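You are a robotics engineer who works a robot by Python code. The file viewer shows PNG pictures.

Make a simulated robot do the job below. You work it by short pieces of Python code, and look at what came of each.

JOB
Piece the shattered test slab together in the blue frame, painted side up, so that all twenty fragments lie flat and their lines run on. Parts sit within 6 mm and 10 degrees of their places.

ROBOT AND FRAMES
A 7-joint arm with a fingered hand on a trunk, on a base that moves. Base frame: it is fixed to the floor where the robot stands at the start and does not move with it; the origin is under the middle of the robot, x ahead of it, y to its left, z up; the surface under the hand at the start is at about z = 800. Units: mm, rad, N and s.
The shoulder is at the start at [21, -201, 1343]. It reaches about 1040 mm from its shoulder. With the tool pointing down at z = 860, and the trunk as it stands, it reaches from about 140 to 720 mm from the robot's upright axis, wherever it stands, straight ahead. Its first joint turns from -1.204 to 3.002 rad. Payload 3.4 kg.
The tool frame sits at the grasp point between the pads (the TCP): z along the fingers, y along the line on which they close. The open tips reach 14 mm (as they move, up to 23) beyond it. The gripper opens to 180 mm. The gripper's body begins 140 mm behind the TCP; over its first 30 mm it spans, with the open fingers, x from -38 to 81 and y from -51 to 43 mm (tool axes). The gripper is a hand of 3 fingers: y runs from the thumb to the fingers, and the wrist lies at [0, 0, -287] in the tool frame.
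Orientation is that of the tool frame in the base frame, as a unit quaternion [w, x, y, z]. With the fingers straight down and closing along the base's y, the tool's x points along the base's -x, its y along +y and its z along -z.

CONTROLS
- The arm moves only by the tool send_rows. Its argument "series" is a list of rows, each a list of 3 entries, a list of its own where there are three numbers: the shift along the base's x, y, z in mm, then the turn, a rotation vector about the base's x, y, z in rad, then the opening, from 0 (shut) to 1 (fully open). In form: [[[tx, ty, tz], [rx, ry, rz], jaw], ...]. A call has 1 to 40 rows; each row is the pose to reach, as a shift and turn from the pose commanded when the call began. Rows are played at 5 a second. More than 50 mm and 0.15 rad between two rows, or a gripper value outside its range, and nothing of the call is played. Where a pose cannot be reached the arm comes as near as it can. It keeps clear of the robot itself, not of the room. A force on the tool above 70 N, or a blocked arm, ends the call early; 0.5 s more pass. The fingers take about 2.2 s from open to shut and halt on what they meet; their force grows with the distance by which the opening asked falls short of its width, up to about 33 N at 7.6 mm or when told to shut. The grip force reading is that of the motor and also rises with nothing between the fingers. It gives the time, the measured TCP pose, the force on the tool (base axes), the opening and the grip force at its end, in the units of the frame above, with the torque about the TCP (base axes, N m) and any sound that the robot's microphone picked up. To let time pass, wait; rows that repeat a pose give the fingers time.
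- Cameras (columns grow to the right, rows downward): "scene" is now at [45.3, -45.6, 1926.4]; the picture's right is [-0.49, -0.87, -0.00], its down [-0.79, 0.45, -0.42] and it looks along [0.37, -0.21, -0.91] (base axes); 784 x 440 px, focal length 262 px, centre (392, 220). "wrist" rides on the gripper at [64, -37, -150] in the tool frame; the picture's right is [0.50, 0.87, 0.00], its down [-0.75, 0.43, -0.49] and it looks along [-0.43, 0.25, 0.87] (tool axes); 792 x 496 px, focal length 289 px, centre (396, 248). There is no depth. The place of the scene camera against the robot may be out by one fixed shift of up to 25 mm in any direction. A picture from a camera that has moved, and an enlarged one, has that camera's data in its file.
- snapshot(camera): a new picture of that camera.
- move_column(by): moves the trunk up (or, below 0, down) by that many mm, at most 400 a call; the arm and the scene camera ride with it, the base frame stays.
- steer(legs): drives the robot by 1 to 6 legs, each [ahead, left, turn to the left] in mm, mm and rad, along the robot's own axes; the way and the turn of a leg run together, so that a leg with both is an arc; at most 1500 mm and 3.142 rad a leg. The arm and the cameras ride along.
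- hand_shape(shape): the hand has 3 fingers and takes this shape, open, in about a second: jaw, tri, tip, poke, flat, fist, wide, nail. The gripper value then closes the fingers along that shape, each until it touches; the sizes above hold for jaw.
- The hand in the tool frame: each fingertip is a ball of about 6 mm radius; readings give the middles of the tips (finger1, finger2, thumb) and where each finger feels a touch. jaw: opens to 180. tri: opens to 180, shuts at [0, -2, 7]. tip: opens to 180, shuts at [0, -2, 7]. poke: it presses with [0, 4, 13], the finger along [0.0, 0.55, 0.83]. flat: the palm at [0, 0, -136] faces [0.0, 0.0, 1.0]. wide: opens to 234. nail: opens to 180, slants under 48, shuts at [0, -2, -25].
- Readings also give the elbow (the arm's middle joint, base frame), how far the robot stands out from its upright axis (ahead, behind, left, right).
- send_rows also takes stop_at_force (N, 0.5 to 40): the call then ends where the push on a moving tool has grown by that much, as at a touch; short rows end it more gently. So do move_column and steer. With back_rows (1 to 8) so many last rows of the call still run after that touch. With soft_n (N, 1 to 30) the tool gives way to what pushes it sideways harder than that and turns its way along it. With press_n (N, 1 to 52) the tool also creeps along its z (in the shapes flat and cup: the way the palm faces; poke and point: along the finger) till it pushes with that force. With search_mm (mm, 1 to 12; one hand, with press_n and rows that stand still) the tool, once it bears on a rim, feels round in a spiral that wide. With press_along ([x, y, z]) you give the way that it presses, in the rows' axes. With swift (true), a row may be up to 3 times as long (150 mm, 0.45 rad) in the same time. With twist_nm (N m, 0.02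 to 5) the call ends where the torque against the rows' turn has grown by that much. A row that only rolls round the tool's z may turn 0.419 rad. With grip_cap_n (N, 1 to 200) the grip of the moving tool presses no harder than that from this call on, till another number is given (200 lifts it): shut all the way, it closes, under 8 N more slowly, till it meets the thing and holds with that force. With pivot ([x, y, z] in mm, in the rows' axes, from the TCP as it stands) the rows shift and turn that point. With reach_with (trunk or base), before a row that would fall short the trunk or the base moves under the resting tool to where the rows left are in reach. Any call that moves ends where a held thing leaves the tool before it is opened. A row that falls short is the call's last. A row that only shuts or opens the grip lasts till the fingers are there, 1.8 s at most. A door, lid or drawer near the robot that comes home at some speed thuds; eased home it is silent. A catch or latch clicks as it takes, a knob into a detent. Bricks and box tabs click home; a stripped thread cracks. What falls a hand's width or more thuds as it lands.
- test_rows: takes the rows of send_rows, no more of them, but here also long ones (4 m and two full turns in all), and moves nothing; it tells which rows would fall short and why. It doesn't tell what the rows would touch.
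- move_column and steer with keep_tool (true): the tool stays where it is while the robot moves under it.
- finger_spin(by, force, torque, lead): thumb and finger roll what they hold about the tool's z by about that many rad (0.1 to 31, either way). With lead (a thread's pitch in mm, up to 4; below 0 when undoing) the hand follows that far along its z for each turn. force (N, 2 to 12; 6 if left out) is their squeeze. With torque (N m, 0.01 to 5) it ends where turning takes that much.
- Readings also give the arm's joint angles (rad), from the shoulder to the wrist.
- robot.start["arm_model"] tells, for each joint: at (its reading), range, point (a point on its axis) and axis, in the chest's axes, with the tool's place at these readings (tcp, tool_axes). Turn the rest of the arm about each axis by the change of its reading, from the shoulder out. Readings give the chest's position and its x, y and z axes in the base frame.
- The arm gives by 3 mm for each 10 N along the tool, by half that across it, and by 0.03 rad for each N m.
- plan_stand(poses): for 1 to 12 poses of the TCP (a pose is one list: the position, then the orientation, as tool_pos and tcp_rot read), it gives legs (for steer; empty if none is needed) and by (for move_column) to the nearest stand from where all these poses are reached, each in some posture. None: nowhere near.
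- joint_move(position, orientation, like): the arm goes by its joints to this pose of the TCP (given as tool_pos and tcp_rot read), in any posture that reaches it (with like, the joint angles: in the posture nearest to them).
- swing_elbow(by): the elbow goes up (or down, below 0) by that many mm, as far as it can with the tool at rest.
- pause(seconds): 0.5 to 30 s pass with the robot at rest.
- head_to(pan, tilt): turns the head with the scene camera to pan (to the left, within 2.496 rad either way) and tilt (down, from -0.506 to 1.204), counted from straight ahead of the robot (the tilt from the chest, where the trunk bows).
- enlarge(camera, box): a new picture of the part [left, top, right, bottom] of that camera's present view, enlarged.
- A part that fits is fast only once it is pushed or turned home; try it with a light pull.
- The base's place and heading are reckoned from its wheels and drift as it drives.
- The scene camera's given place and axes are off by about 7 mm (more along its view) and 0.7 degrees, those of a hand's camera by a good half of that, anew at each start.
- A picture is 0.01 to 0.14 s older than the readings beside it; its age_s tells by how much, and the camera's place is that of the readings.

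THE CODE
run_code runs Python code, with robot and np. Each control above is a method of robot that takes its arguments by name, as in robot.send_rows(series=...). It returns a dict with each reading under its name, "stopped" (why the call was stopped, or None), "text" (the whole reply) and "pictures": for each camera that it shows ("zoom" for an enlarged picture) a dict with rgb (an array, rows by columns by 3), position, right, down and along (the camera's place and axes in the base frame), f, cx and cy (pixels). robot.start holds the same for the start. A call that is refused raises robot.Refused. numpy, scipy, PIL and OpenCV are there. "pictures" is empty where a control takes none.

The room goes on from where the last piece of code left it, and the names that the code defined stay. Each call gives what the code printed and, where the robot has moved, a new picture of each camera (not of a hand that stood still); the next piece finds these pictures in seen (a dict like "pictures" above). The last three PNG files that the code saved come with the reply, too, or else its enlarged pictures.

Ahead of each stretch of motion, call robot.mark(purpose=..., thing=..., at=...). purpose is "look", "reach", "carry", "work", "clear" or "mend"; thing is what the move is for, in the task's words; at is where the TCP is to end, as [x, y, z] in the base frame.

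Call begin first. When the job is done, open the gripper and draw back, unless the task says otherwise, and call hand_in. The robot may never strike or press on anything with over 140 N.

Request:
begin()

```text
The code runs in /workdir/runs/start0.
clock: 0.0
tool_pos: [476.6, -171.9, 1017.5]
tcp_rot: [0.0, 0.0, 1.0, 0.0]
force: [0.6, -0.1, -0.2]
moment: [0.0, -0.01, -0.03]
finger_gap: 179.9
grip_force: 0.0
shape: jaw
fingertips: [[83.3, 48.2, 6.6], [-83.2, 48.2, 7.0], [0.1, -95.3, 7.6]]
joint angles: [1.077, 0.791, -0.99, 1.82, -1.868, 1.85, 2.457]
elbow: [282.3, -457.2, 1217.1]
trunk travel left (down, up): [-448.0, 94.0]
robot x, y, heading: [1.1, 2.6, -0.001]
stands out: [583.0, 255.0, 237.0, 546.0]
chest position: [4.5, -4.6, 1341.7]
chest axes: [[1.0, 0.0, -0.0077], [0.0, 1.0, 0.0043], [0.0077, -0.0043, 1.0]]
head pan, tilt: [-0.517, 1.127]
at 0 s; pictures: scene, wrist
```

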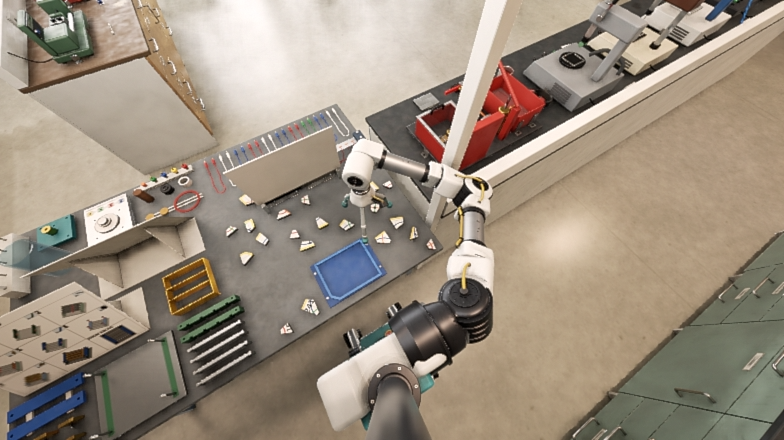

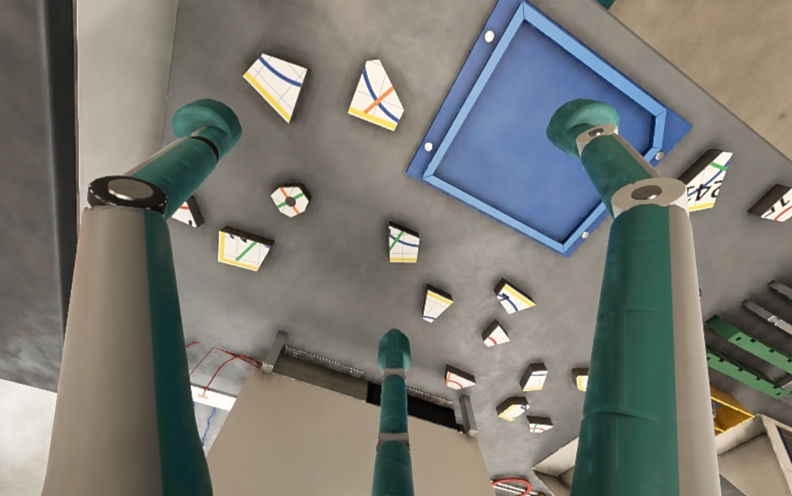

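```python
from PIL import Image
import json
print(robot.start.keys())
print(robot.start['arm_model'])
for k,v in robot.start['pictures'].items():
    print(k,{a:(b if a!='rgb' else b.shape) for a,b in v.items()})
r=robot.enlarge(camera='scene',box=[210,160,450,350])
z=r['pictures']['zoom']; print({a:(b if a!='rgb' else b.shape) for a,b in z.items()})
print(r['text'])
```

```text
dict_keys(['stopped', 'text', 'clock', 'tool_pos', 'tcp_rot', 'force', 'moment', 'finger_gap', 'grip_force', 'shape', 'fingertips', 'joint angles', 'elbow', 'trunk travel left (down, up)', 'robot x, y, heading', 'stands out', 'chest position', 'chest axes', 'head pan, tilt', 'pictures', 'arm_model'])
{'at': [1.076, 0.79081, -0.98908, 1.82108, -1.86768, 1.85092, 2.45655], 'range': [[-1.15192, 2.96706], [-0.40143, 2.56563], [-2.56563, 2.56563], [0.03491, 2.51327], [-2.86234, 2.86234], [-2.00713, 2.00713], [-3.00197, 3.00197]], 'point': [[16.3, -120.3, 1.1], [16.3, -195.2, 1.4], [87.8, -277.4, -36.6], [279.9, -450.4, -118.8], [374.2, -383.0, -96.0], [469.0, -160.8, -30.1], [469.5, -161.2, -85.1]], 'axis': [[0.0, -1.0, 0.0043], [-0.4724, -0.0038, -0.8814], [0.6198, -0.7124, -0.3291], [0.0504, -0.3824, 0.9226], [0.6052, 0.7465, 0.2764], [-0.7744, 0.6325, -0.0127], [0.0099, -0.008, -0.9999]], 'slides': [False, False, False, False, False, False, False], 'tcp': [471.8, -163.1, -317.2], 'tool_axes': [[-1.0, -0.0001, -0.0099], [-0.0001, 1.0, -0.008], [0.0099, -0.008, -0.9999]]}
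scene {'position': array([  45.3,  -45.6, 1926.4]), 'right': array([-0.4936, -0.8697, -0.0024]), 'down': array([-0.7869,  0.4478, -0.4246]), 'along': array([ 0.3703, -0.2077, -0.9054]), 'f': 262.0, 'cx': 392.0, 'cy': 220.0, 'age_s': 0.104, 'rgb': (440, 784, 3)}
wrist {'position': array([ 413.5, -208.9, 1167.2]), 'right': array([-4.998e-01,  8.662e-01,  8.000e-04]), 'down': array([0.7546, 0.435 , 0.4913]), 'along': array([ 0.4252,  0.2462, -0.871 ]), 'f': 289.3, 'cx': 396.0, 'cy': 248.0, 'age_s': 0.115, 'rgb': (496, 792, 3)}
{'position': array([  45.3,  -45.6, 1926.4]), 'right': array([-0.4936, -0.8697, -0.0024]), 'down': array([-0.7869,  0.4478, -0.4246]), 'along': array([ 0.3703, -0.2077, -0.9054]), 'f': 606.7, 'cx': 535.6, 'cy': 138.9, 'age_s': 0.104, 'rgb': (440, 784, 3)}
2.32 times; it has an f, cx and cy of its own
at 0 s; pictures: 002_zoom.png
```

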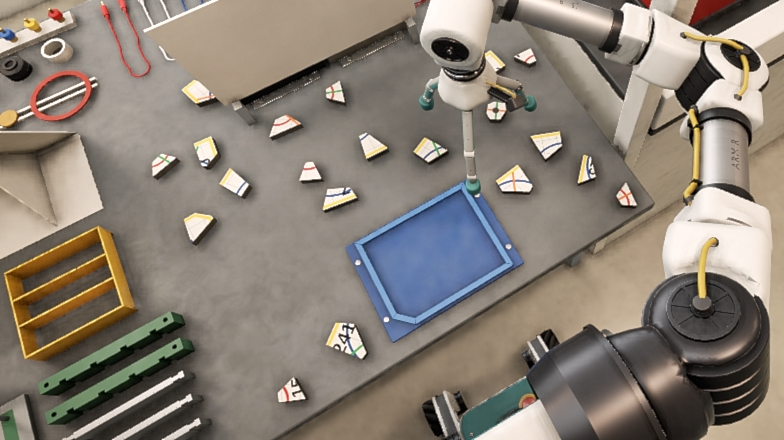

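```python
import cv2, pickle, os
def proj(cam,P):
    P=np.asarray(P,float); d=P-cam['position']
    z=d@cam['along']
    return np.stack([cam['cx']+cam['f']*(d@cam['right'])/z, cam['cy']+cam['f']*(d@cam['down'])/z],-1), z
def backproj(cam,uv,z0):
    uv=np.asarray(uv,float)
    d=cam['along']+((uv[...,0:1]-cam['cx'])/cam['f'])*cam['right']+((uv[...,1:2]-cam['cy'])/cam['f'])*cam['down']
    t=(z0-cam['position'][2])/d[...,2:3]
    return cam['position']+t*d
def ortho(cams,x0,x1,y0,y1,z0,s):
    # picture: up = +x, left = +y ; s px per mm
    H=int((x1-x0)*s);W=int((y1-y0)*s)
    X=x1-(np.arange(H)+.5)/s; Y=y1-(np.arange(W)+.5)/s
    P=np.stack(np.broadcast_arrays(X[:,None],Y[None,:],np.full((1,1),z0)),-1).astype(float)
    out=np.zeros((H,W,3),np.float32); ws=np.zeros((H,W),np.float32)
    for c in cams:
        uv,z=proj(c,P); h,w=c['rgb'].shape[:2]
        u=(uv[...,0]-.5).astype(np.float32); v=(uv[...,1]-.5).astype(np.float32)
        wt=np.clip(np.minimum(np.minimum(u,w-1-u),np.minimum(v,h-1-v)),0,30)*(z>0)
        im=cv2.remap(c['rgb'],u,v,cv2.INTER_CUBIC)
        out+=im*wt[...,None]; ws+=wt
    return (out/np.maximum(ws,1e-6)[...,None]).clip(0,255).astype(np.uint8)
def save(name,im): Image.fromarray(im).save(name)
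sc0=[]
for top in [160,215,270]:
    for left in [210,325]:
        r=robot.enlarge(camera='scene',box=[left,top,left+130,top+73]); sc0.append(r['pictures']['zoom'])
print([c['f'] for c in sc0])
o=ortho(sc0,200,900,-520,500,810,1.5); save('o.png',o)
```

```text
[1579.2, 1579.2, 1579.2, 1579.2, 1579.2, 1579.2]
at 0 s; pictures: o.png
```

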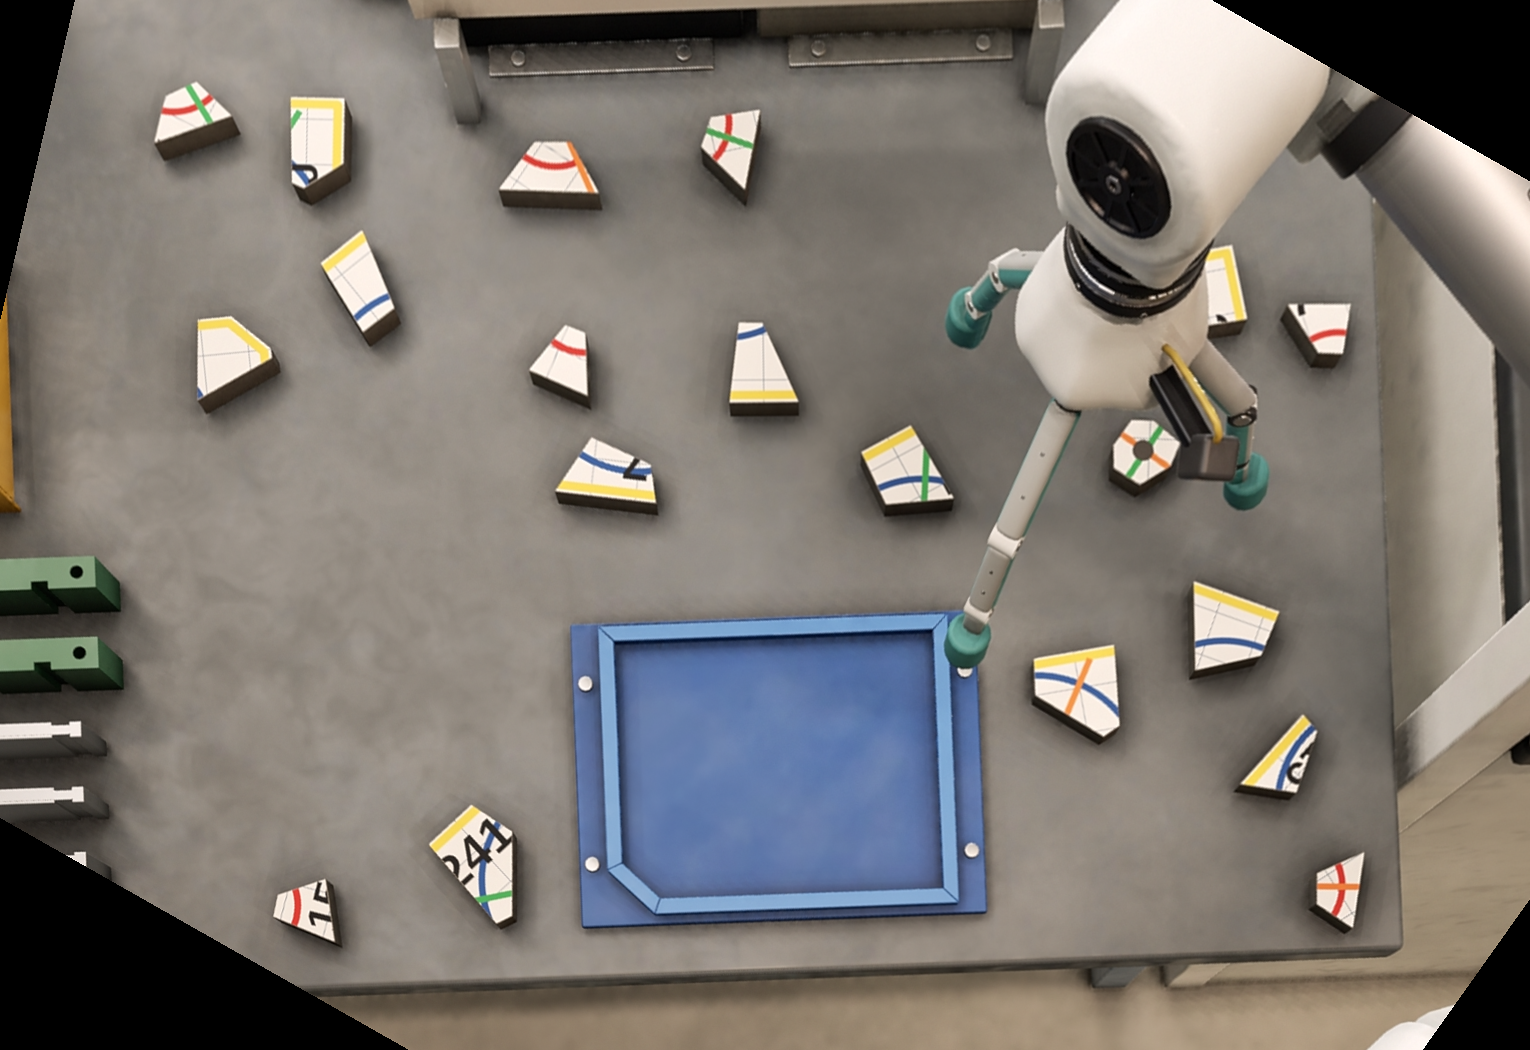

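```python
r=robot.enlarge(camera='scene',box=[200,165,330,238]); sc0.append(r['pictures']['zoom']); save('a.png',sc0[-1]['rgb'])
r=robot.enlarge(camera='scene',box=[250,285,380,358]); sc0.append(r['pictures']['zoom'])
o=ortho(sc0,180,1050,-520,500,820,1.2); save('o.png',o)
r=robot.enlarge(camera='wrist',box=[396,248,660,440]); save('b.png',r['pictures']['zoom']['rgb'])
```

```text
at 0 s; pictures: a.png, o.png, b.png
```

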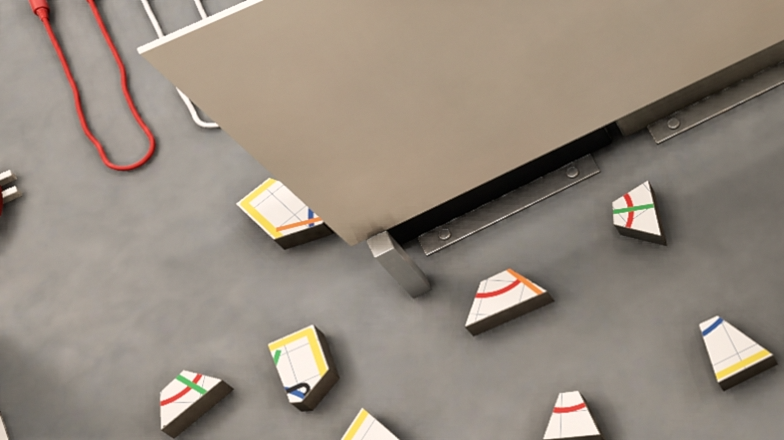

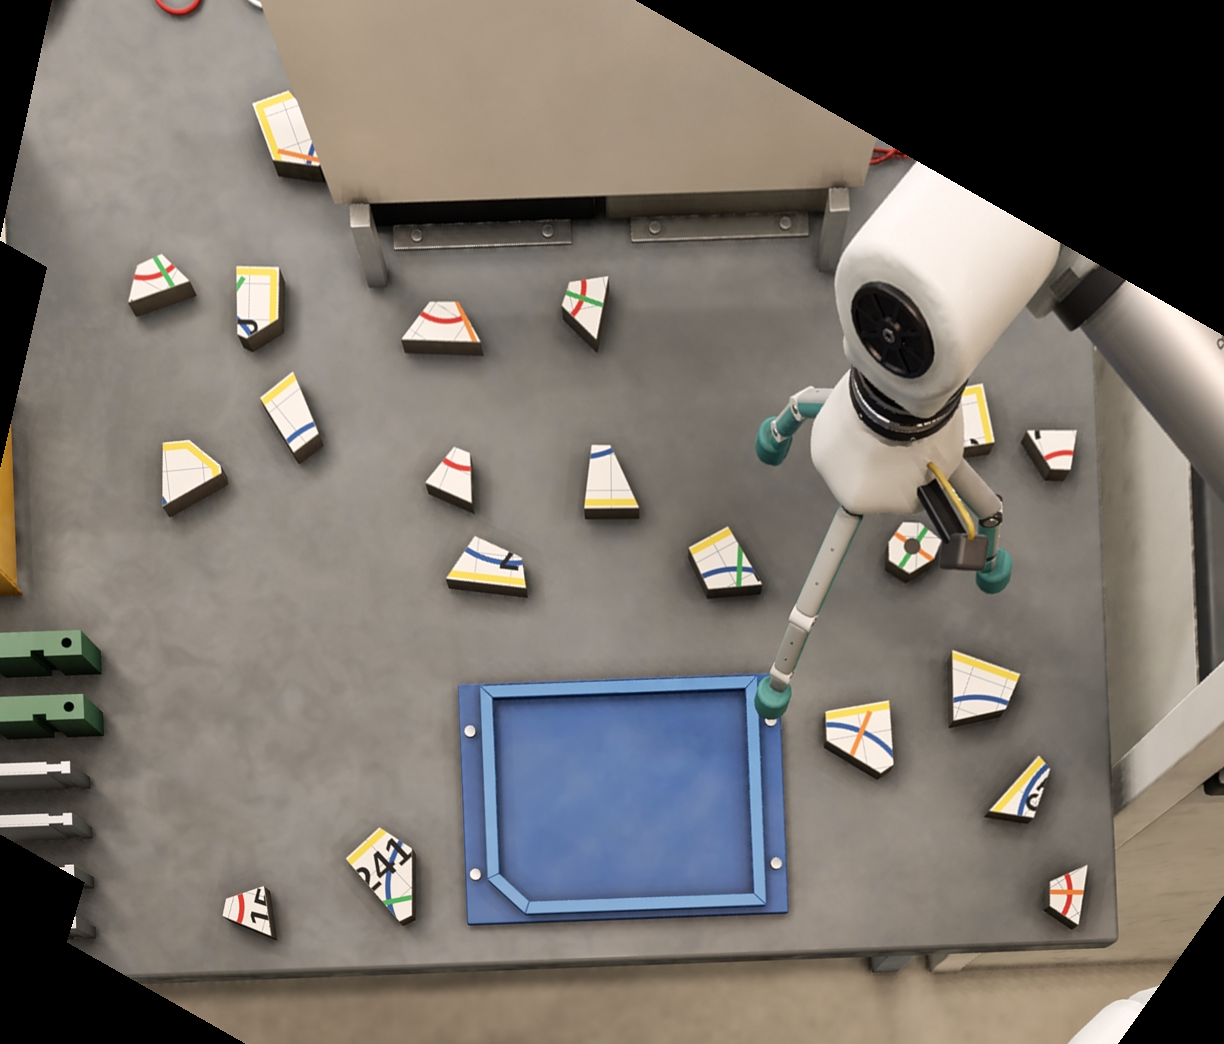

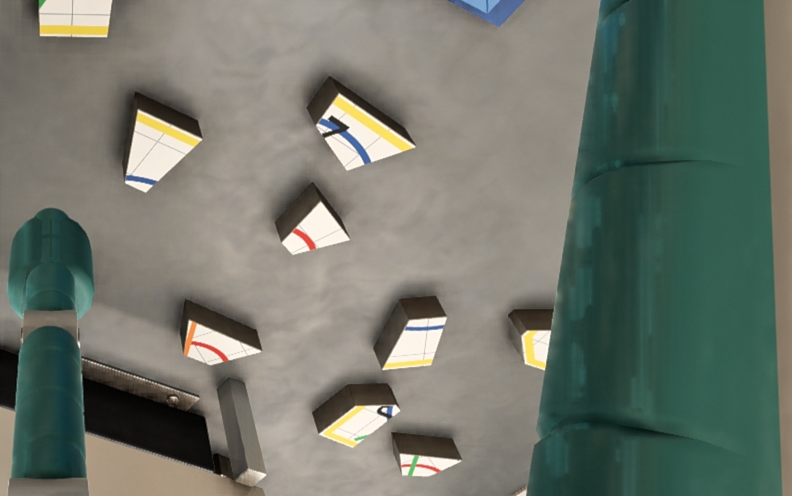

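```python
wr0=[]
for top in [0,115,230,331]:
    for left in [150,340,528]:
        r=robot.enlarge(camera='wrist',box=[left,top,left+264,top+165]); wr0.append(r['pictures']['zoom'])
o=ortho(wr0,200,900,-520,500,820,1.5); save('o.png',o)
pickle.dump((sc0,wr0),open('start_imgs.pkl','wb'))
```

```text
at 0 s; pictures: o.png
```

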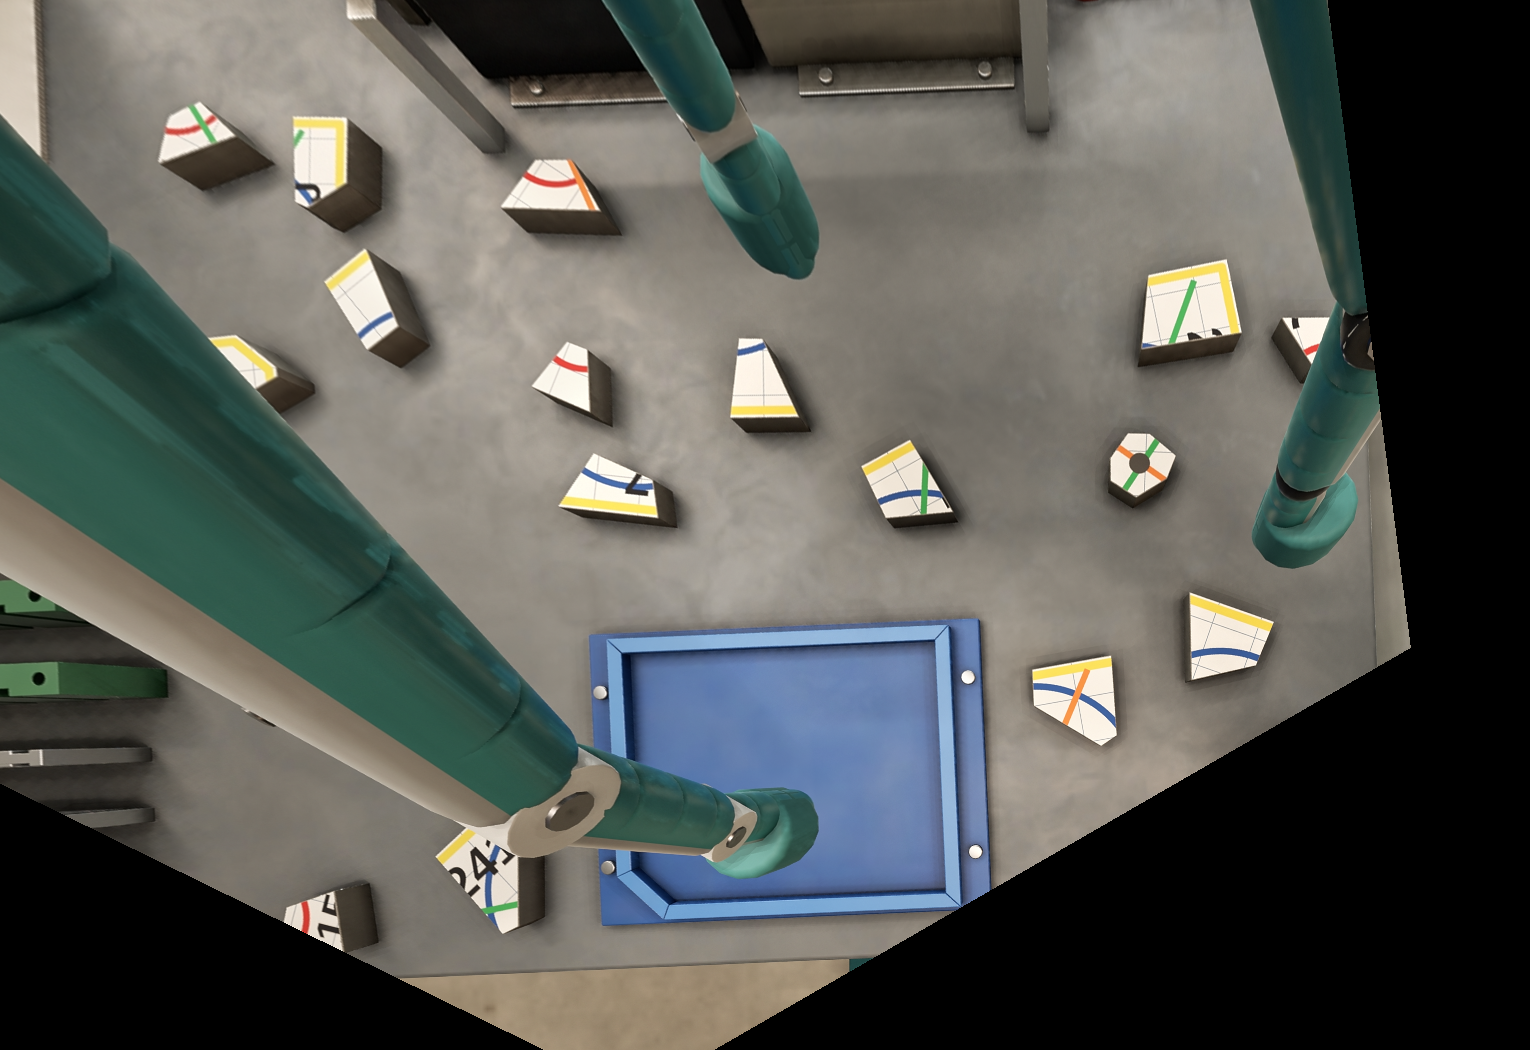

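```python
pix={1:(195,115),2:(320,140),3:(550,170),4:(730,145),5:(360,285),6:(230,355),7:(563,360),8:(760,365),9:(610,475),10:(905,470),11:(1140,455),12:(1195,290),13:(1320,330),14:(1075,690),15:(1230,625),16:(1285,760),17:(1340,890),18:(480,860),19:(305,910)}
S=sc0[0]
appr={k:backproj(S,proj(S,[900-v/1.5,500-u/1.5,810])[0],825) for k,(u,v) in pix.items()}
appr[20]=backproj(S,proj(S,[1050-130/1.2,500-295/1.2,820])[0],825)
# dedicated 6x zoom centred on each
zs={}
for k,p in appr.items():
    u,v=proj(robot.start['pictures']['scene'],p)[0]
    l=int(round(u-65));t=int(round(v-36))
    zs[k]=robot.enlarge(camera='scene',box=[l,t,l+130,t+73])['pictures']['zoom']
def tile(ims,n):
    h,w=ims[0].shape[:2]; R=(len(ims)+n-1)//n
    o=np.zeros((R*h,n*w,3),np.uint8)
    for i,m in enumerate(ims): o[i//n*h:(i//n+1)*h,i%n*w:(i%n+1)*w]=m
    return o
ims=[]
for k,p in appr.items():
    m=ortho([zs[k]],p[0]-50,p[0]+50,p[1]-50,p[1]+50,825,3.2).copy()
    cv2.putText(m,str(k),(5,25),0,.9,(0,255,255),2); ims.append(m[:319,:319])
save('t.png',tile(ims,5))
print({k:np.round(p[:2]).tolist() for k,p in appr.items()})
```

```text
{1: [813.0, 364.0], 2: [796.0, 282.0], 3: [777.0, 131.0], 4: [793.0, 13.0], 5: [701.0, 256.0], 6: [655.0, 341.0], 7: [652.0, 122.0], 8: [648.0, -7.0], 9: [576.0, 91.0], 10: [579.0, -103.0], 11: [589.0, -257.0], 12: [698.0, -293.0], 13: [671.0, -376.0], 14: [435.0, -214.0], 15: [477.0, -316.0], 16: [389.0, -352.0], 17: [303.0, -389.0], 18: [323.0, 177.0], 19: [290.0, 292.0], 20: [938.0, 253.0]}
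at 0 s; pictures: t.png
```

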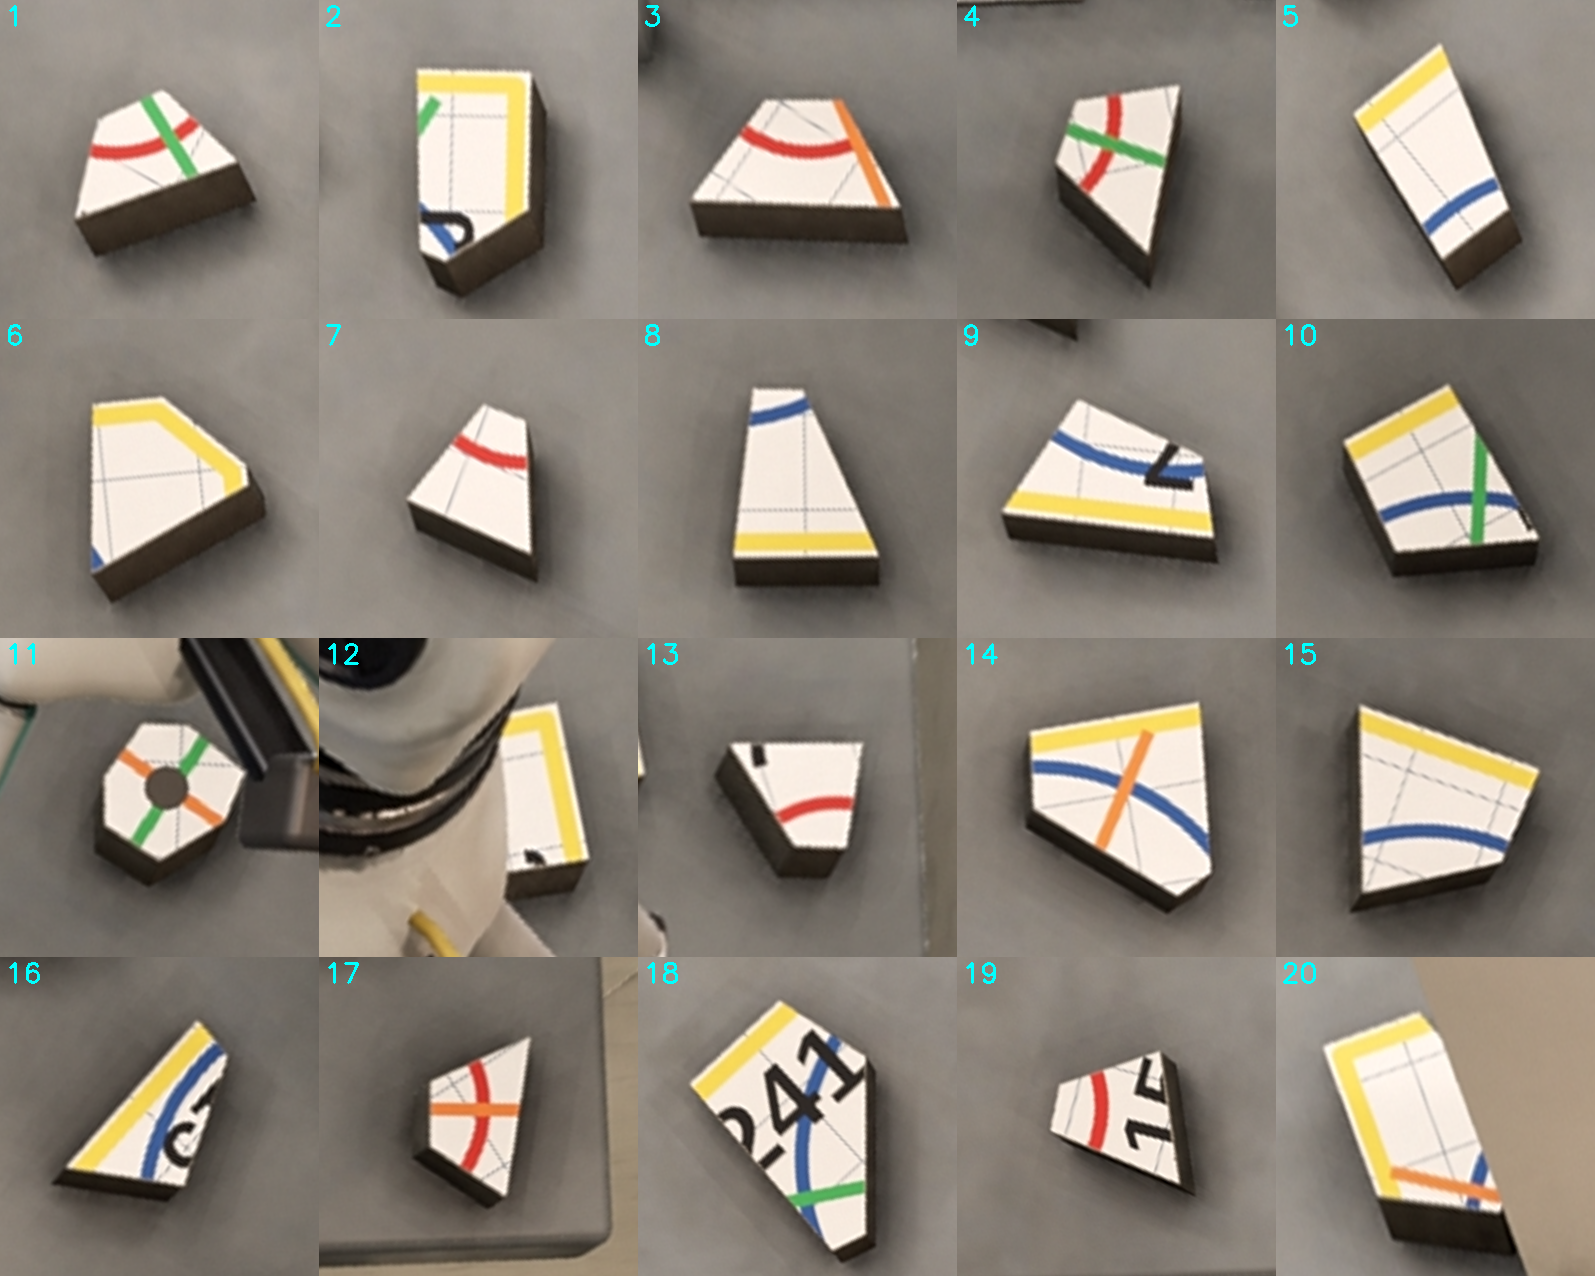

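```python
from scipy.ndimage import map_coordinates, gaussian_filter
tv={1:[(98,120),(162,90),(238,163),(76,219)],
2:[(417,69),(531,72),(528,210),(444,261),(420,251)],
3:[(765,100),(843,99),(900,208),(692,202)],
4:[(1075,100),(1180,86),(1148,255),(1057,165)],
5:[(1441,44),(1507,209),(1445,258),(1353,115)],
6:[(93,404),(163,397),(247,466),(248,486),(93,572)],
7:[(484,404),(526,420),(531,555),(408,499)],
8:[(753,388),(804,390),(878,555),(734,557)],
9:[(1079,400),(1202,457),(1214,537),(1003,512)],
10:[(1449,384),(1538,539),(1396,551),(1343,441)],
11:[(140,724),(189,725),(245,770),(214,835),(159,860),(104,820),(104,775)],
13:[(729,743),(863,743),(846,848),(792,846)],
14:[(1031,731),(1199,702),(1211,873),(1175,896),(1032,810)],
15:[(1360,705),(1539,770),(1503,860),(1362,892)],
16:[(198,1020),(227,1055),(186,1186),(68,1168)],
17:[(430,1081),(530,1037),(506,1196),(430,1146)],
18:[(780,1000),(866,1057),(865,1234),(833,1252),(690,1084)],
19:[(1058,1086),(1161,1051),(1180,1185),(1050,1130)],
20:[(1323,1047),(1422,1012),(1440,1035),(1501,1211),(1379,1197)]}
keys=list(appr.keys())
def tile2w(k,uv):
    i=keys.index(k); u=uv[0]-319*(i%5); v=uv[1]-319*(i//5); p=appr[k]
    return np.array([p[0]+50-v/3.2,p[1]+50-u/3.2,825])
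def lin(im):
    return im.astype(np.float32)
def refine(cam,V,z0,rng=2.0,it=2,skip=()):
    """V: n x 2 world xy of the top outline (approx) on plane z0. returns refined V, rms"""
    V=np.array(V,float)[:,:2]; n=len(V)
    im=lin(cam['rgb']); g=im.min(2); gm=im.max(2)
    mmpx=np.linalg.norm(np.r_[V.mean(0),z0]-cam['position'])/cam['f']
    for _ in range(it):
        c=V.mean(0); L=[]; rms=[]
        for i in range(n):
            a,b=V[i],V[(i+1)%n]; l=np.linalg.norm(b-a); t=(b-a)/l; nn=np.array([t[1],-t[0]])
            if nn@(a-c)<0: nn=-nn
            if i in skip: L.append((nn,nn@a)); rms.append(-1); continue
            m=min(1.5,l*.2)
            s=np.linspace(m,l-m,max(6,int(l*2))); d=np.arange(-rng,rng+.01,.05)
            P=a+s[:,None,None]*t+d[None,:,None]*nn
            uv,_z=proj(cam,np.concatenate([P,np.full(P.shape[:2]+(1,),z0)],-1))
            I=map_coordinates(gm,[uv[...,1]-.5,uv[...,0]-.5],order=3,mode='nearest')
            G=-np.gradient(gaussian_filter(I,(0.5,max(2,.35*mmpx/.05))),axis=1)
            j=G.argmax(1); w=G.max(1); ok=(j>0)&(j<len(d)-1)&(w>.5*np.percentile(w,75))
            if ok.sum()<3: L.append((nn,nn@a)); rms.append(-2); continue
            ss=s[ok];dd=d[j[ok]]; ww=np.ones(len(ss))
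            for _k in range(6):
                pf=np.polyfit(ss,dd,1,w=ww); e=dd-np.polyval(pf,ss); ww=1/np.sqrt(1+(e/.12)**2)
            a2=a+nn*pf[1]; t2=t+nn*pf[0]; t2/=np.linalg.norm(t2); n2=np.array([t2[1],-t2[0]]); n2*=np.sign(n2@nn)
            L.append((n2,n2@a2)); rms.append(float(np.median(abs(e))))
        V=np.array([np.linalg.solve(np.array([L[i-1][0],L[i][0]]),[L[i-1][1],L[i][1]]) for i in range(n)])
        rng=max(1.0,rng*.7)
    return V,rms
PS={}
for k,vs in tv.items():
    V0=np.array([tile2w(k,v) for v in vs])
    V,rms=refine(zs[k],V0,825,skip=(1,2) if k==20 else ())
    PS[k]=V; print(k,np.round(np.linalg.norm(np.roll(V,-1,0)-V,axis=1),1),np.round(rms,2),np.round(np.abs(V-V0[:,:2]).max(),1))
# wrist: dedicated zooms
W=robot.start['pictures']['wrist']
zw={}
for k in [1,2,3,5,7,8,9,10,11,12,14,15]:
    u,v=proj(W,appr[k])[0]
    l=int(round(u-80));t=int(round(v-50)); l=max(0,min(l,792-160)); t=max(0,min(t,496-100))
    zw[k]=robot.enlarge(camera='wrist',box=[l,t,l+160,t+100])['pictures']['zoom']
ims=[]
for k in zw:
    p=appr[k]
    m=ortho([zw[k]],p[0]-50,p[0]+50,p[1]-50,p[1]+50,825,3.2).copy()
    if k in PS:
        q=np.c_[(p[1]+50-PS[k][:,1]),(p[0]+50-PS[k][:,0])]*3.2
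        cv2.polylines(m,[np.int32(q*16)],True,(255,0,255),1,cv2.LINE_AA,4)
    cv2.putText(m,str(k),(5,25),0,.9,(0,255,255),2); ims.append(m[:319,:319])
save('t.png',tile(ims,4))
```

```text
1 [22.8 32.5 54.2 31.7] [0.08 0.06 0.05 0.05] 0.5
2 [35.7 43.1 30.4  8.8 57. ] [0.05 0.05 0.05 0.05 0.05] 0.7
3 [24.1 38.4 66.4 39.3] [0.05 0.05 0.05 0.05] 0.8
4 [33.  53.6 40.3 20.5] [0.05 0.06 0.05 0.07] 0.5
5 [55.9 26.5 53.4 35.4] [0.05 0.05 0.05 0.04] 1.0
6 [22.1 33.5  6.3 56.5 53.1] [0.05 0.05 0.03 0.05 0.05] 0.6
7 [14.3 41.7 42.6 38.2] [0.11 0.04 0.05 0.05] 0.6
8 [15.7 57.2 45.9 53.1] [0.04 0.05 0.   0.05] 0.5
9 [42.7 25.9 67.1 42.9] [0.09 0.05 0.05 0.05] 0.7
10 [56.1 45.2 38.3 37.2] [0.06 0.05 0.05 0.01] 0.7
11 [14.5 22.7 16.6 23.9 20.5 15.  20.4] [0.04 0.07 0.09 0.03 0.09 0.04 0.05] 4.2
13 [41.8 33.3 16.4 38.1] [0.05 0.06 0.05 0.05] 0.7
14 [53.8 53.4 12.9 52.6 24.3] [0.05 0.05 0.01 0.05 0.05] 0.7
15 [59.8 31.6 44.3 58.8] [0.1  0.09 0.05 0.05] 0.8
16 [14.6 43.  37.5 62. ] [0.05 0.08 0.05 0.05] 0.9
17 [34.4 51.  28.7 20.3] [0.06 0.05 0.09 0.05] 0.5
18 [32.3 55.4 11.5 68.7 38.4] [0.05 0.05 0.01 0.05 0.05] 0.4
19 [33.1 42.2 43.8 14.9] [0.04 0.07 0.09 0.07] 0.5
20 [32.7  9.6 58.9 39.2 50. ] [ 0.05 -1.   -1.    0.05  0.05] 0.6
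at 0 s; pictures: t.png
```

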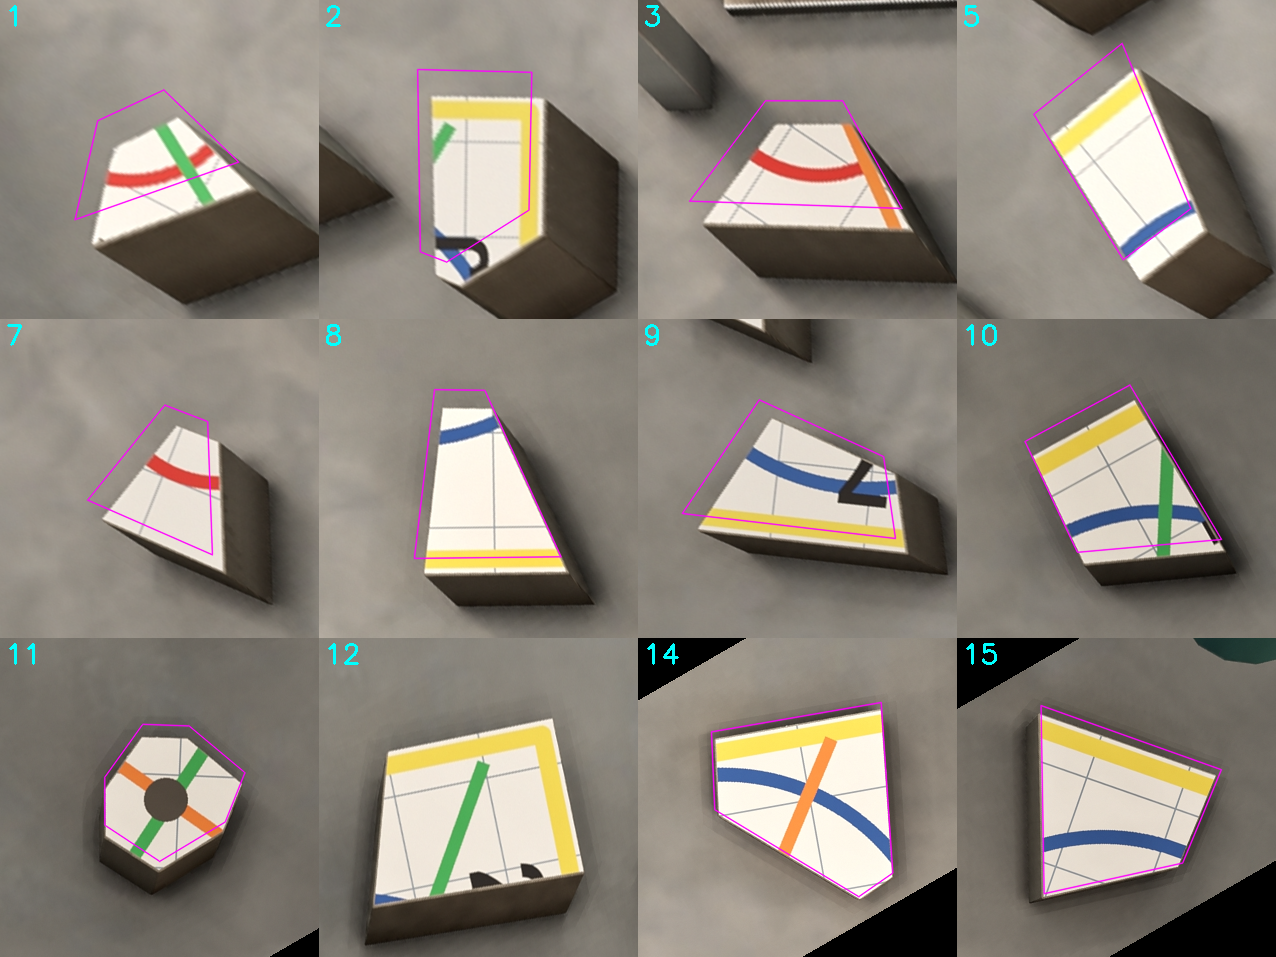

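```python
tw={1:[(114,146),(177,117),(252,187),(93,244)],
2:[(432,97),(544,100),(543,237),(459,285),(436,274)],
3:[(778,124),(853,124),(910,228),(704,224)],
5:[(1137,68),(1205,232),(1144,281),(1052,139)],
7:[(178,426),(219,443),(224,573),(103,518)],
8:[(443,408),(492,408),(566,572),(425,574)],
9:[(772,419),(895,474),(906,552),(699,529)],
10:[(1135,400),(1224,551),(1086,564),(1032,456)],
11:[(141,737),(187,738),(241,781),(222,836),(159,868),(106,836),(106,790)],
12:[(388,752),(552,719),(583,873),(373,908)],
14:[(716,739),(881,710),(892,877),(859,899),(718,814)],
15:[(1041,713),(1215,776),(1180,866),(1043,898)]}
kw=list(zw.keys())
PW={}
for k,vs in tw.items():
    i=kw.index(k); p=appr[k]
    V0=np.array([[p[0]+50-(v-319*(i//4))/3.2,p[1]+50-(u-319*(i%4))/3.2] for u,v in vs])
    V,rms=refine(zw[k],V0,825); PW[k]=V
    print(k,np.round(np.linalg.norm(np.roll(V,-1,0)-V,axis=1),1),np.round(rms,2),np.round(np.abs(V-V0[:,:2]).max(),1))
# fix 11 in the scene camera
V0=np.array([tile2w(11,v) for v in [(140,724),(189,725),(245,770),(223,826),(159,860),(104,824),(104,777)]])
PS[11],rms=refine(zs[11],V0,825); print(np.round(np.linalg.norm(np.roll(PS[11],-1,0)-PS[11],axis=1),1),rms)
# frame pictures
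u,v=proj(robot.start['pictures']['scene'],[390,-20,810])[0]; print(u,v)
zf=robot.enlarge(camera='scene',box=[int(u-65),int(v-36),int(u+65),int(v+37)])['pictures']['zoom']
save('f1.png',ortho([zf],260,520,-180,140,815,4))
save('f2.png',ortho(wr0,260,520,-180,140,815,4))
```

```text
1 [22.6 31.8 53.6 31.4] [0.08 0.13 0.11 0.05] 0.7
2 [35.1 42.6 30.2  9.  55.8] [0.05 0.06 0.11 0.07 0.05] 0.7
3 [23.9 37.5 65.  38.3] [0.05 0.08 0.05 0.05] 0.7
5 [55.2 25.4 52.7 34.7] [0.05 0.06 0.05 0.09] 1.2
7 [14.  40.5 41.3 37.4] [0.   0.05 0.03 0.05] 0.4
8 [15.3 56.1 44.6 52. ] [0.04 0.05 0.05 0.  ] 0.3
9 [42.3 24.8 65.3 41.7] [0.05 0.05 0.01 0.05] 0.4
10 [55.  44.5 37.3 36.2] [0.14 0.   0.04 0.05] 0.6
11 [14.2 22.2 16.  23.3 19.8 14.9 19.6] [0.   0.   0.   0.05 0.   0.   0.09] 1.5
12 [52.4 48.8 66.4 48.3] [0.01 0.   0.05 0.01] 0.8
14 [52.9 52.6 12.3 51.2 23.9] [0.   0.   0.   0.01 0.08] 0.6
15 [58.2 30.8 43.  57.1] [0. 0. 0. 0.] 0.6
[14.5 22.7 16.6 24.  20.5 15.  20.4] [0.03706134434188138, 0.05598036948316695, 0.09655176128259711, 0.044300913338937896, 0.09540530967550258, 0.04246939543441316, 0.05631578490717261]
348.1306513374627 269.5374624359238
at 0 s; pictures: f1.png, f2.png
```

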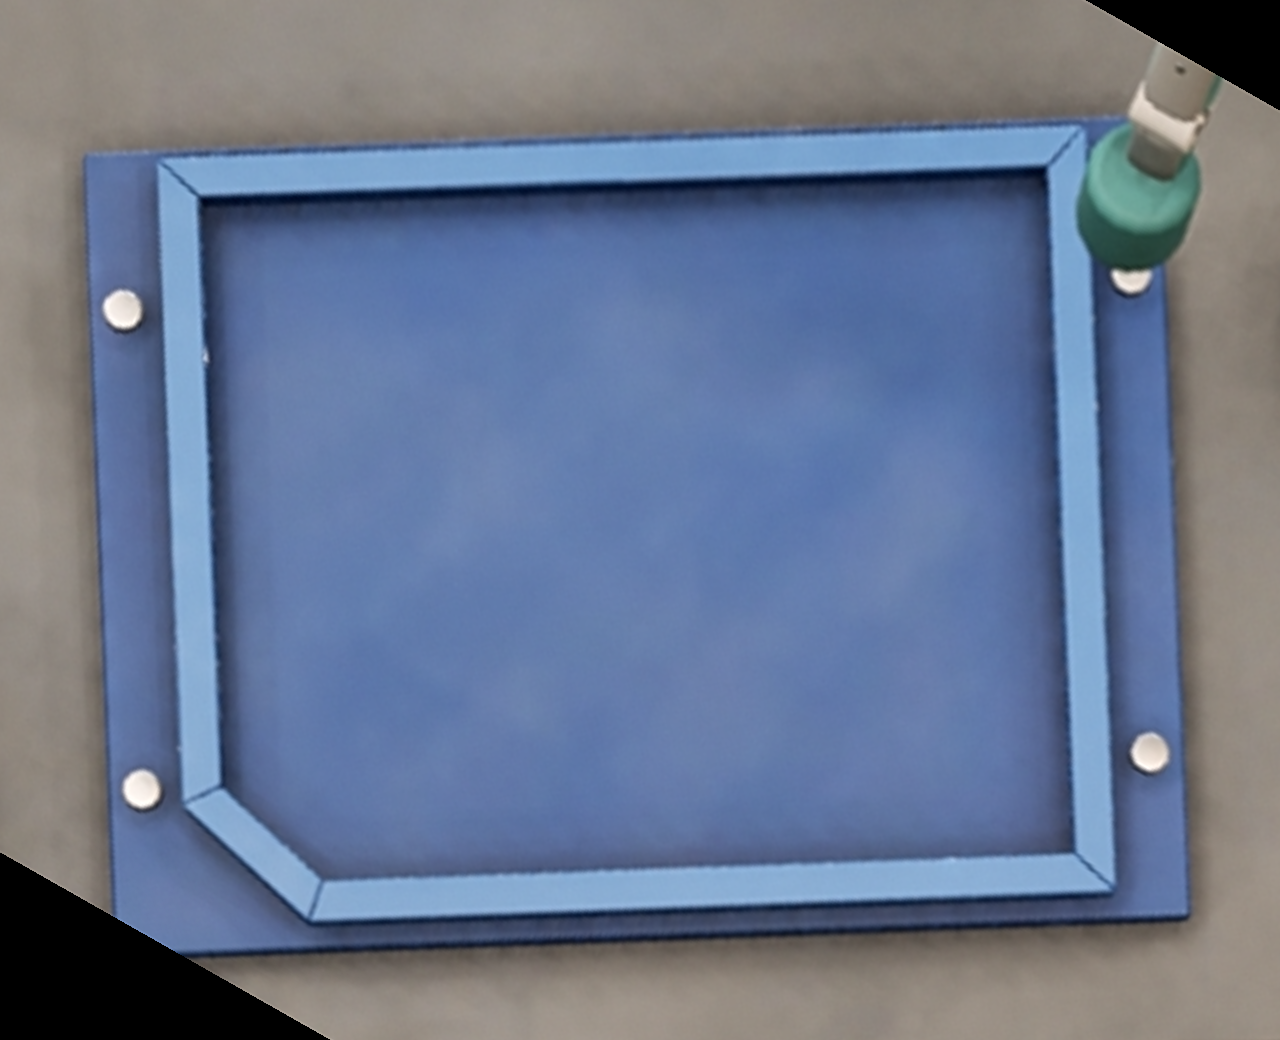

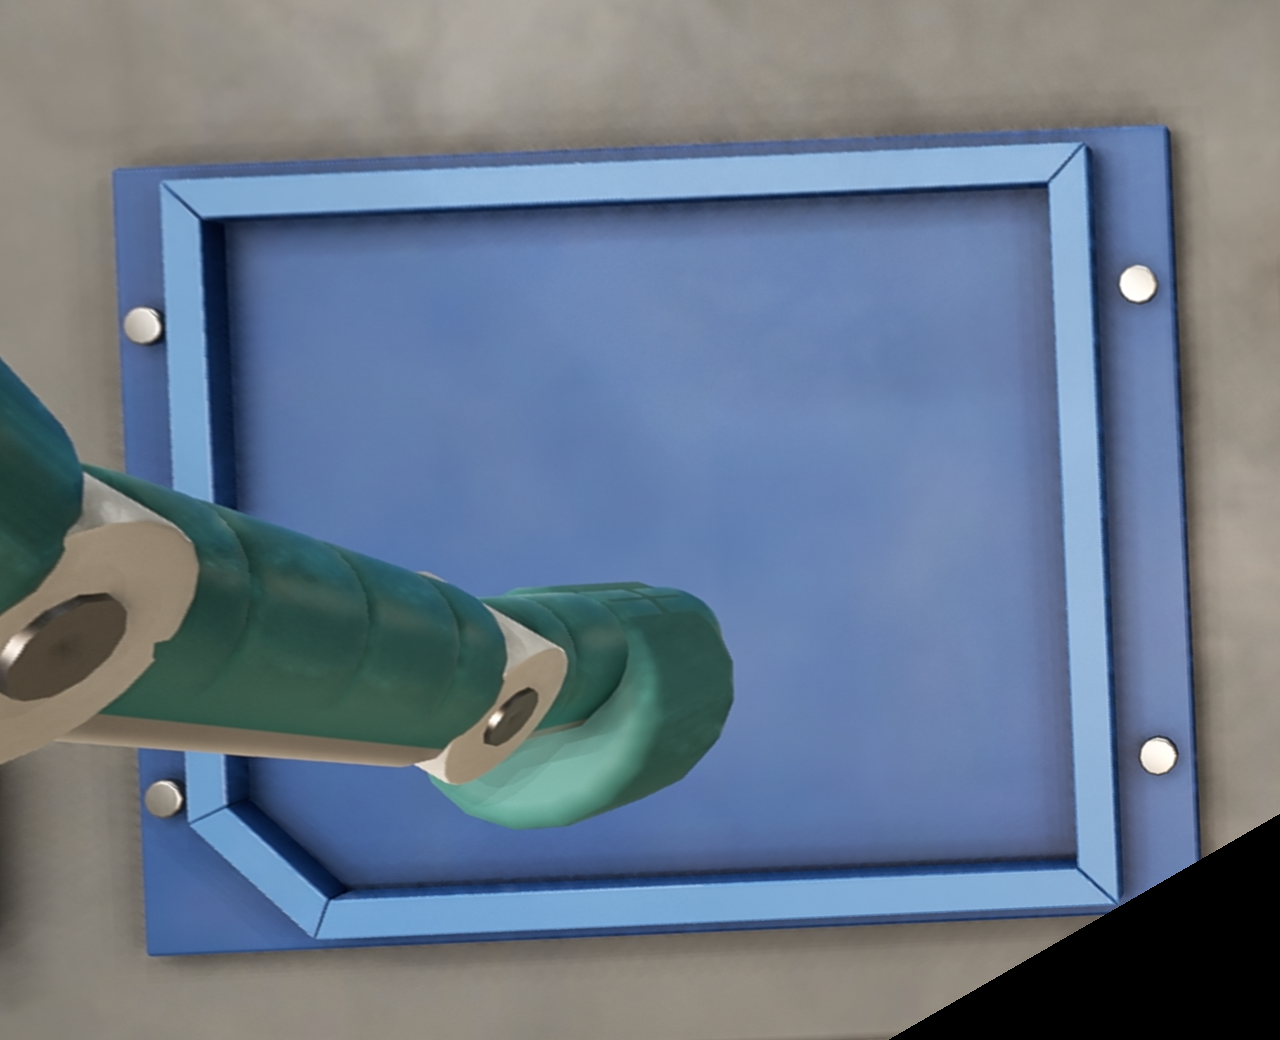

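```python
from scipy.optimize import least_squares
from scipy.spatial.transform import Rotation as Rot
def R2(a): return np.array([[np.cos(a),-np.sin(a)],[np.sin(a),np.cos(a)]])
def area_c(V):
    x,y=V[:,0],V[:,1]; x1,y1=np.roll(x,-1),np.roll(y,-1); cr=x*y1-x1*y; A=cr.sum()/2
    return A,np.array([((x+x1)*cr).sum(),((y+y1)*cr).sum()])/(6*A)
def offset(V,d):
    c=V.mean(0); L=[]
    for i in range(len(V)):
        a,b=V[i],V[(i+1)%len(V)]; t=(b-a)/np.linalg.norm(b-a); n=np.array([t[1],-t[0]]); n*=np.sign(n@(a-c)); L.append((n,n@a+d))
    return np.array([np.linalg.solve(np.array([L[i-1][0],L[i][0]]),[L[i-1][1],L[i][1]]) for i in range(len(V))])
# two-view adjust: keep the wrist camera, move the scene camera, edge bias in scene
def camx(c,dp,dr):
    R=Rot.from_rotvec(dr).as_matrix(); d=dict(c); d['position']=c['position']+dp
    for a in ('right','down','along'): d[a]=R@c[a]
    return d
com=[k for k in PW if k in PS]
uvS={k:proj(S,np.c_[PS[k],np.full(len(PS[k]),825)])[0] for k in PS}
uvW={k:proj(W,np.c_[PW[k],np.full(len(PW[k]),825)])[0] for k in PW}
def res(x):
    c=camx(S,x[:3],x[3:6]); w=camx(W,np.zeros(3),x[7:10]); r=[]
    for k in com:
        a=offset(backproj(c,uvS[k],825)[:,:2],-x[6]); b=backproj(w,uvW[k],825)[:,:2]; r+=list((a-b).ravel()/.2)
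    r+=list(x[:3]/15)+list(x[3:6]/.012)+list(x[7:10]/.007)
    return np.array(r)
s=least_squares(res,np.zeros(10),loss='soft_l1',x_scale=[1,1,1,.001,.001,.001,.1,.001,.001,.001]); print(np.round(s.x,4),np.std(res(s.x)[:-9])*.2)
x2v=s.x
Sc=camx(S,s.x[:3],s.x[3:6]); Wc=camx(W,np.zeros(3),s.x[7:10])
P0={k:offset(backproj(Sc,uvS[k],825)[:,:2],-s.x[6]) for k in PS}
P0[12]=backproj(Wc,uvW[12],825)[:,:2]
tex={k:camx(zs[k],s.x[:3],s.x[3:6]) for k in zs}; tex[12]=camx(zw[12],np.zeros(3),s.x[7:10])
C0={k:area_c(P0[k])[1] for k in P0}; SH={k:P0[k]-C0[k] for k in P0}
for k in sorted(P0): print(k,np.round(np.linalg.norm(np.roll(P0[k],-1,0)-P0[k],axis=1),1),round(area_c(P0[k])[0]),np.round(C0[k],1))
print(sum(abs(area_c(P0[k])[0]) for k in P0))
pose={11:np.array([0,0,0.])}
def wp(k,ps=None):
    p=(pose if ps is None else ps)[k]; return SH[k]@R2(p[2]).T+p[:2]
def attach(k,e,j,f,g=1.5,al=.5):
    A=wp(j); a,b=A[f],A[(f+1)%len(A)]; t=(b-a)/np.linalg.norm(b-a); n=np.array([t[1],-t[0]]); n*=np.sign(n@(a-A.mean(0)))
    B=SH[k]; c,d=B[e],B[(e+1)%len(B)]; u=c-d
    th=np.arctan2(t[1],t[0])-np.arctan2(u[1],u[0])
    pose[k]=np.r_[(a*(1-al)+b*al)+n*g-R2(th)@(d*(1-al)+c*al),th]
def draw(ps,s=5,ext=130,cen=(0,0),lab=True):
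    N=int(2*ext*s); o=np.full((N,N,3),60,np.uint8)
    X=cen[0]+ext-(np.arange(N)+.5)/s; Y=cen[1]+ext-(np.arange(N)+.5)/s
    G=np.stack(np.broadcast_arrays(X[:,None],Y[None,:]),-1)
    px=lambda V:np.c_[cen[1]+ext-V[:,1],cen[0]+ext-V[:,0]]*s
    for k in ps:
        V=wp(k,ps); m=np.zeros((N,N),np.uint8); cv2.fillPoly(m,[np.int32(px(V)*16)],1,8,4); m=m>0
        Q=(G[m]-ps[k][:2])@R2(ps[k][2])+C0[k]
        uv=proj(tex[k],np.c_[Q,np.full(len(Q),825)])[0]
        o[m]=np.stack([map_coordinates(tex[k]['rgb'][...,c],[uv[:,1]-.5,uv[:,0]-.5],order=1) for c in range(3)],1)
    if lab:
      for k in ps:
        V=wp(k,ps); c=px(ps[k][None,:2])[0]; cv2.putText(o,str(k),(int(c[0])-12,int(c[1])+8),0,.9,(200,0,200),2)
        for i in range(len(V)):
            m=px(((V[i]+V[(i+1)%len(V)])/2*.8+.2*ps[k][:2])[None])[0]; cv2.putText(o,str(i),(int(m[0])-5,int(m[1])+5),0,.5,(0,120,120),2)
    return o
for k,e,f in [(7,0,0),(1,0,1),(13,2,2),(3,0,3),(4,3,4),(19,3,5),(17,3,6)]: attach(k,e,11,f)
for i,k in enumerate([2,5,6,8,9,10,12,14,15,16,18,20]):
    a=i*np.pi/6; pose[k]=np.array([125*np.cos(a),125*np.sin(a),0])
save('j.png',draw(pose,4,165))
```

```text
[-5.49000e-01  4.35890e+00 -1.97041e+01 -9.10000e-03 -3.30000e-03
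  2.30000e-03  2.38600e-01 -3.80000e-03  2.40000e-03 -5.00000e-04] 0.1500155063988632
1 [22.1 31.2 52.3 30.7] -998 [802.4 357.1]
2 [34.4 42.  29.6  8.4 55.6] -1740 [786.2 274.8]
3 [23.4 37.1 64.3 38.2] -1385 [766.5 123.6]
4 [32.  52.2 39.  20. ] -1134 [785.5   6.3]
5 [54.4 25.6 51.8 34.3] -1552 [693.6 246.9]
6 [21.3 32.5  5.9 54.8 51.5] -1594 [646.7 332.3]
7 [13.7 40.5 41.  37.2] -992 [643.6 113.8]
8 [15.1 55.8 44.5 51.9] -1523 [638.9 -10.9]
9 [41.6 25.  65.1 41.6] -1640 [569.6  85.2]
10 [54.6 44.  37.3 36.3] -1761 [ 573.9 -106.1]
11 [14.1 22.1 16.2 23.5 19.9 14.6 20. ] -1228 [ 587.5 -261. ]
12 [52.4 48.7 66.4 48.1] -2822 [ 691.4 -293.6]
13 [40.6 32.4 15.9 37. ] -891 [ 669.9 -377.9]
14 [52.6 52.3 12.5 51.5 23.6] -2293 [ 434.4 -220.7]
15 [58.4 30.8 43.4 57.4] -2119 [ 473.3 -316. ]
16 [14.  42.1 36.4 60.6] -1176 [ 387.5 -353. ]
17 [33.5 49.6 27.8 19.7] -923 [ 304.  -389.2]
18 [31.3 54.2 11.  66.9 37.2] -2367 [320.3 167.8]
19 [32.  40.7 42.2 14.3] -937 [287.8 279. ]
20 [31.8  9.2 57.4 37.8 48.8] -1955 [924.4 251.8]
31029.643521373084
at 0 s; pictures: j.png
```

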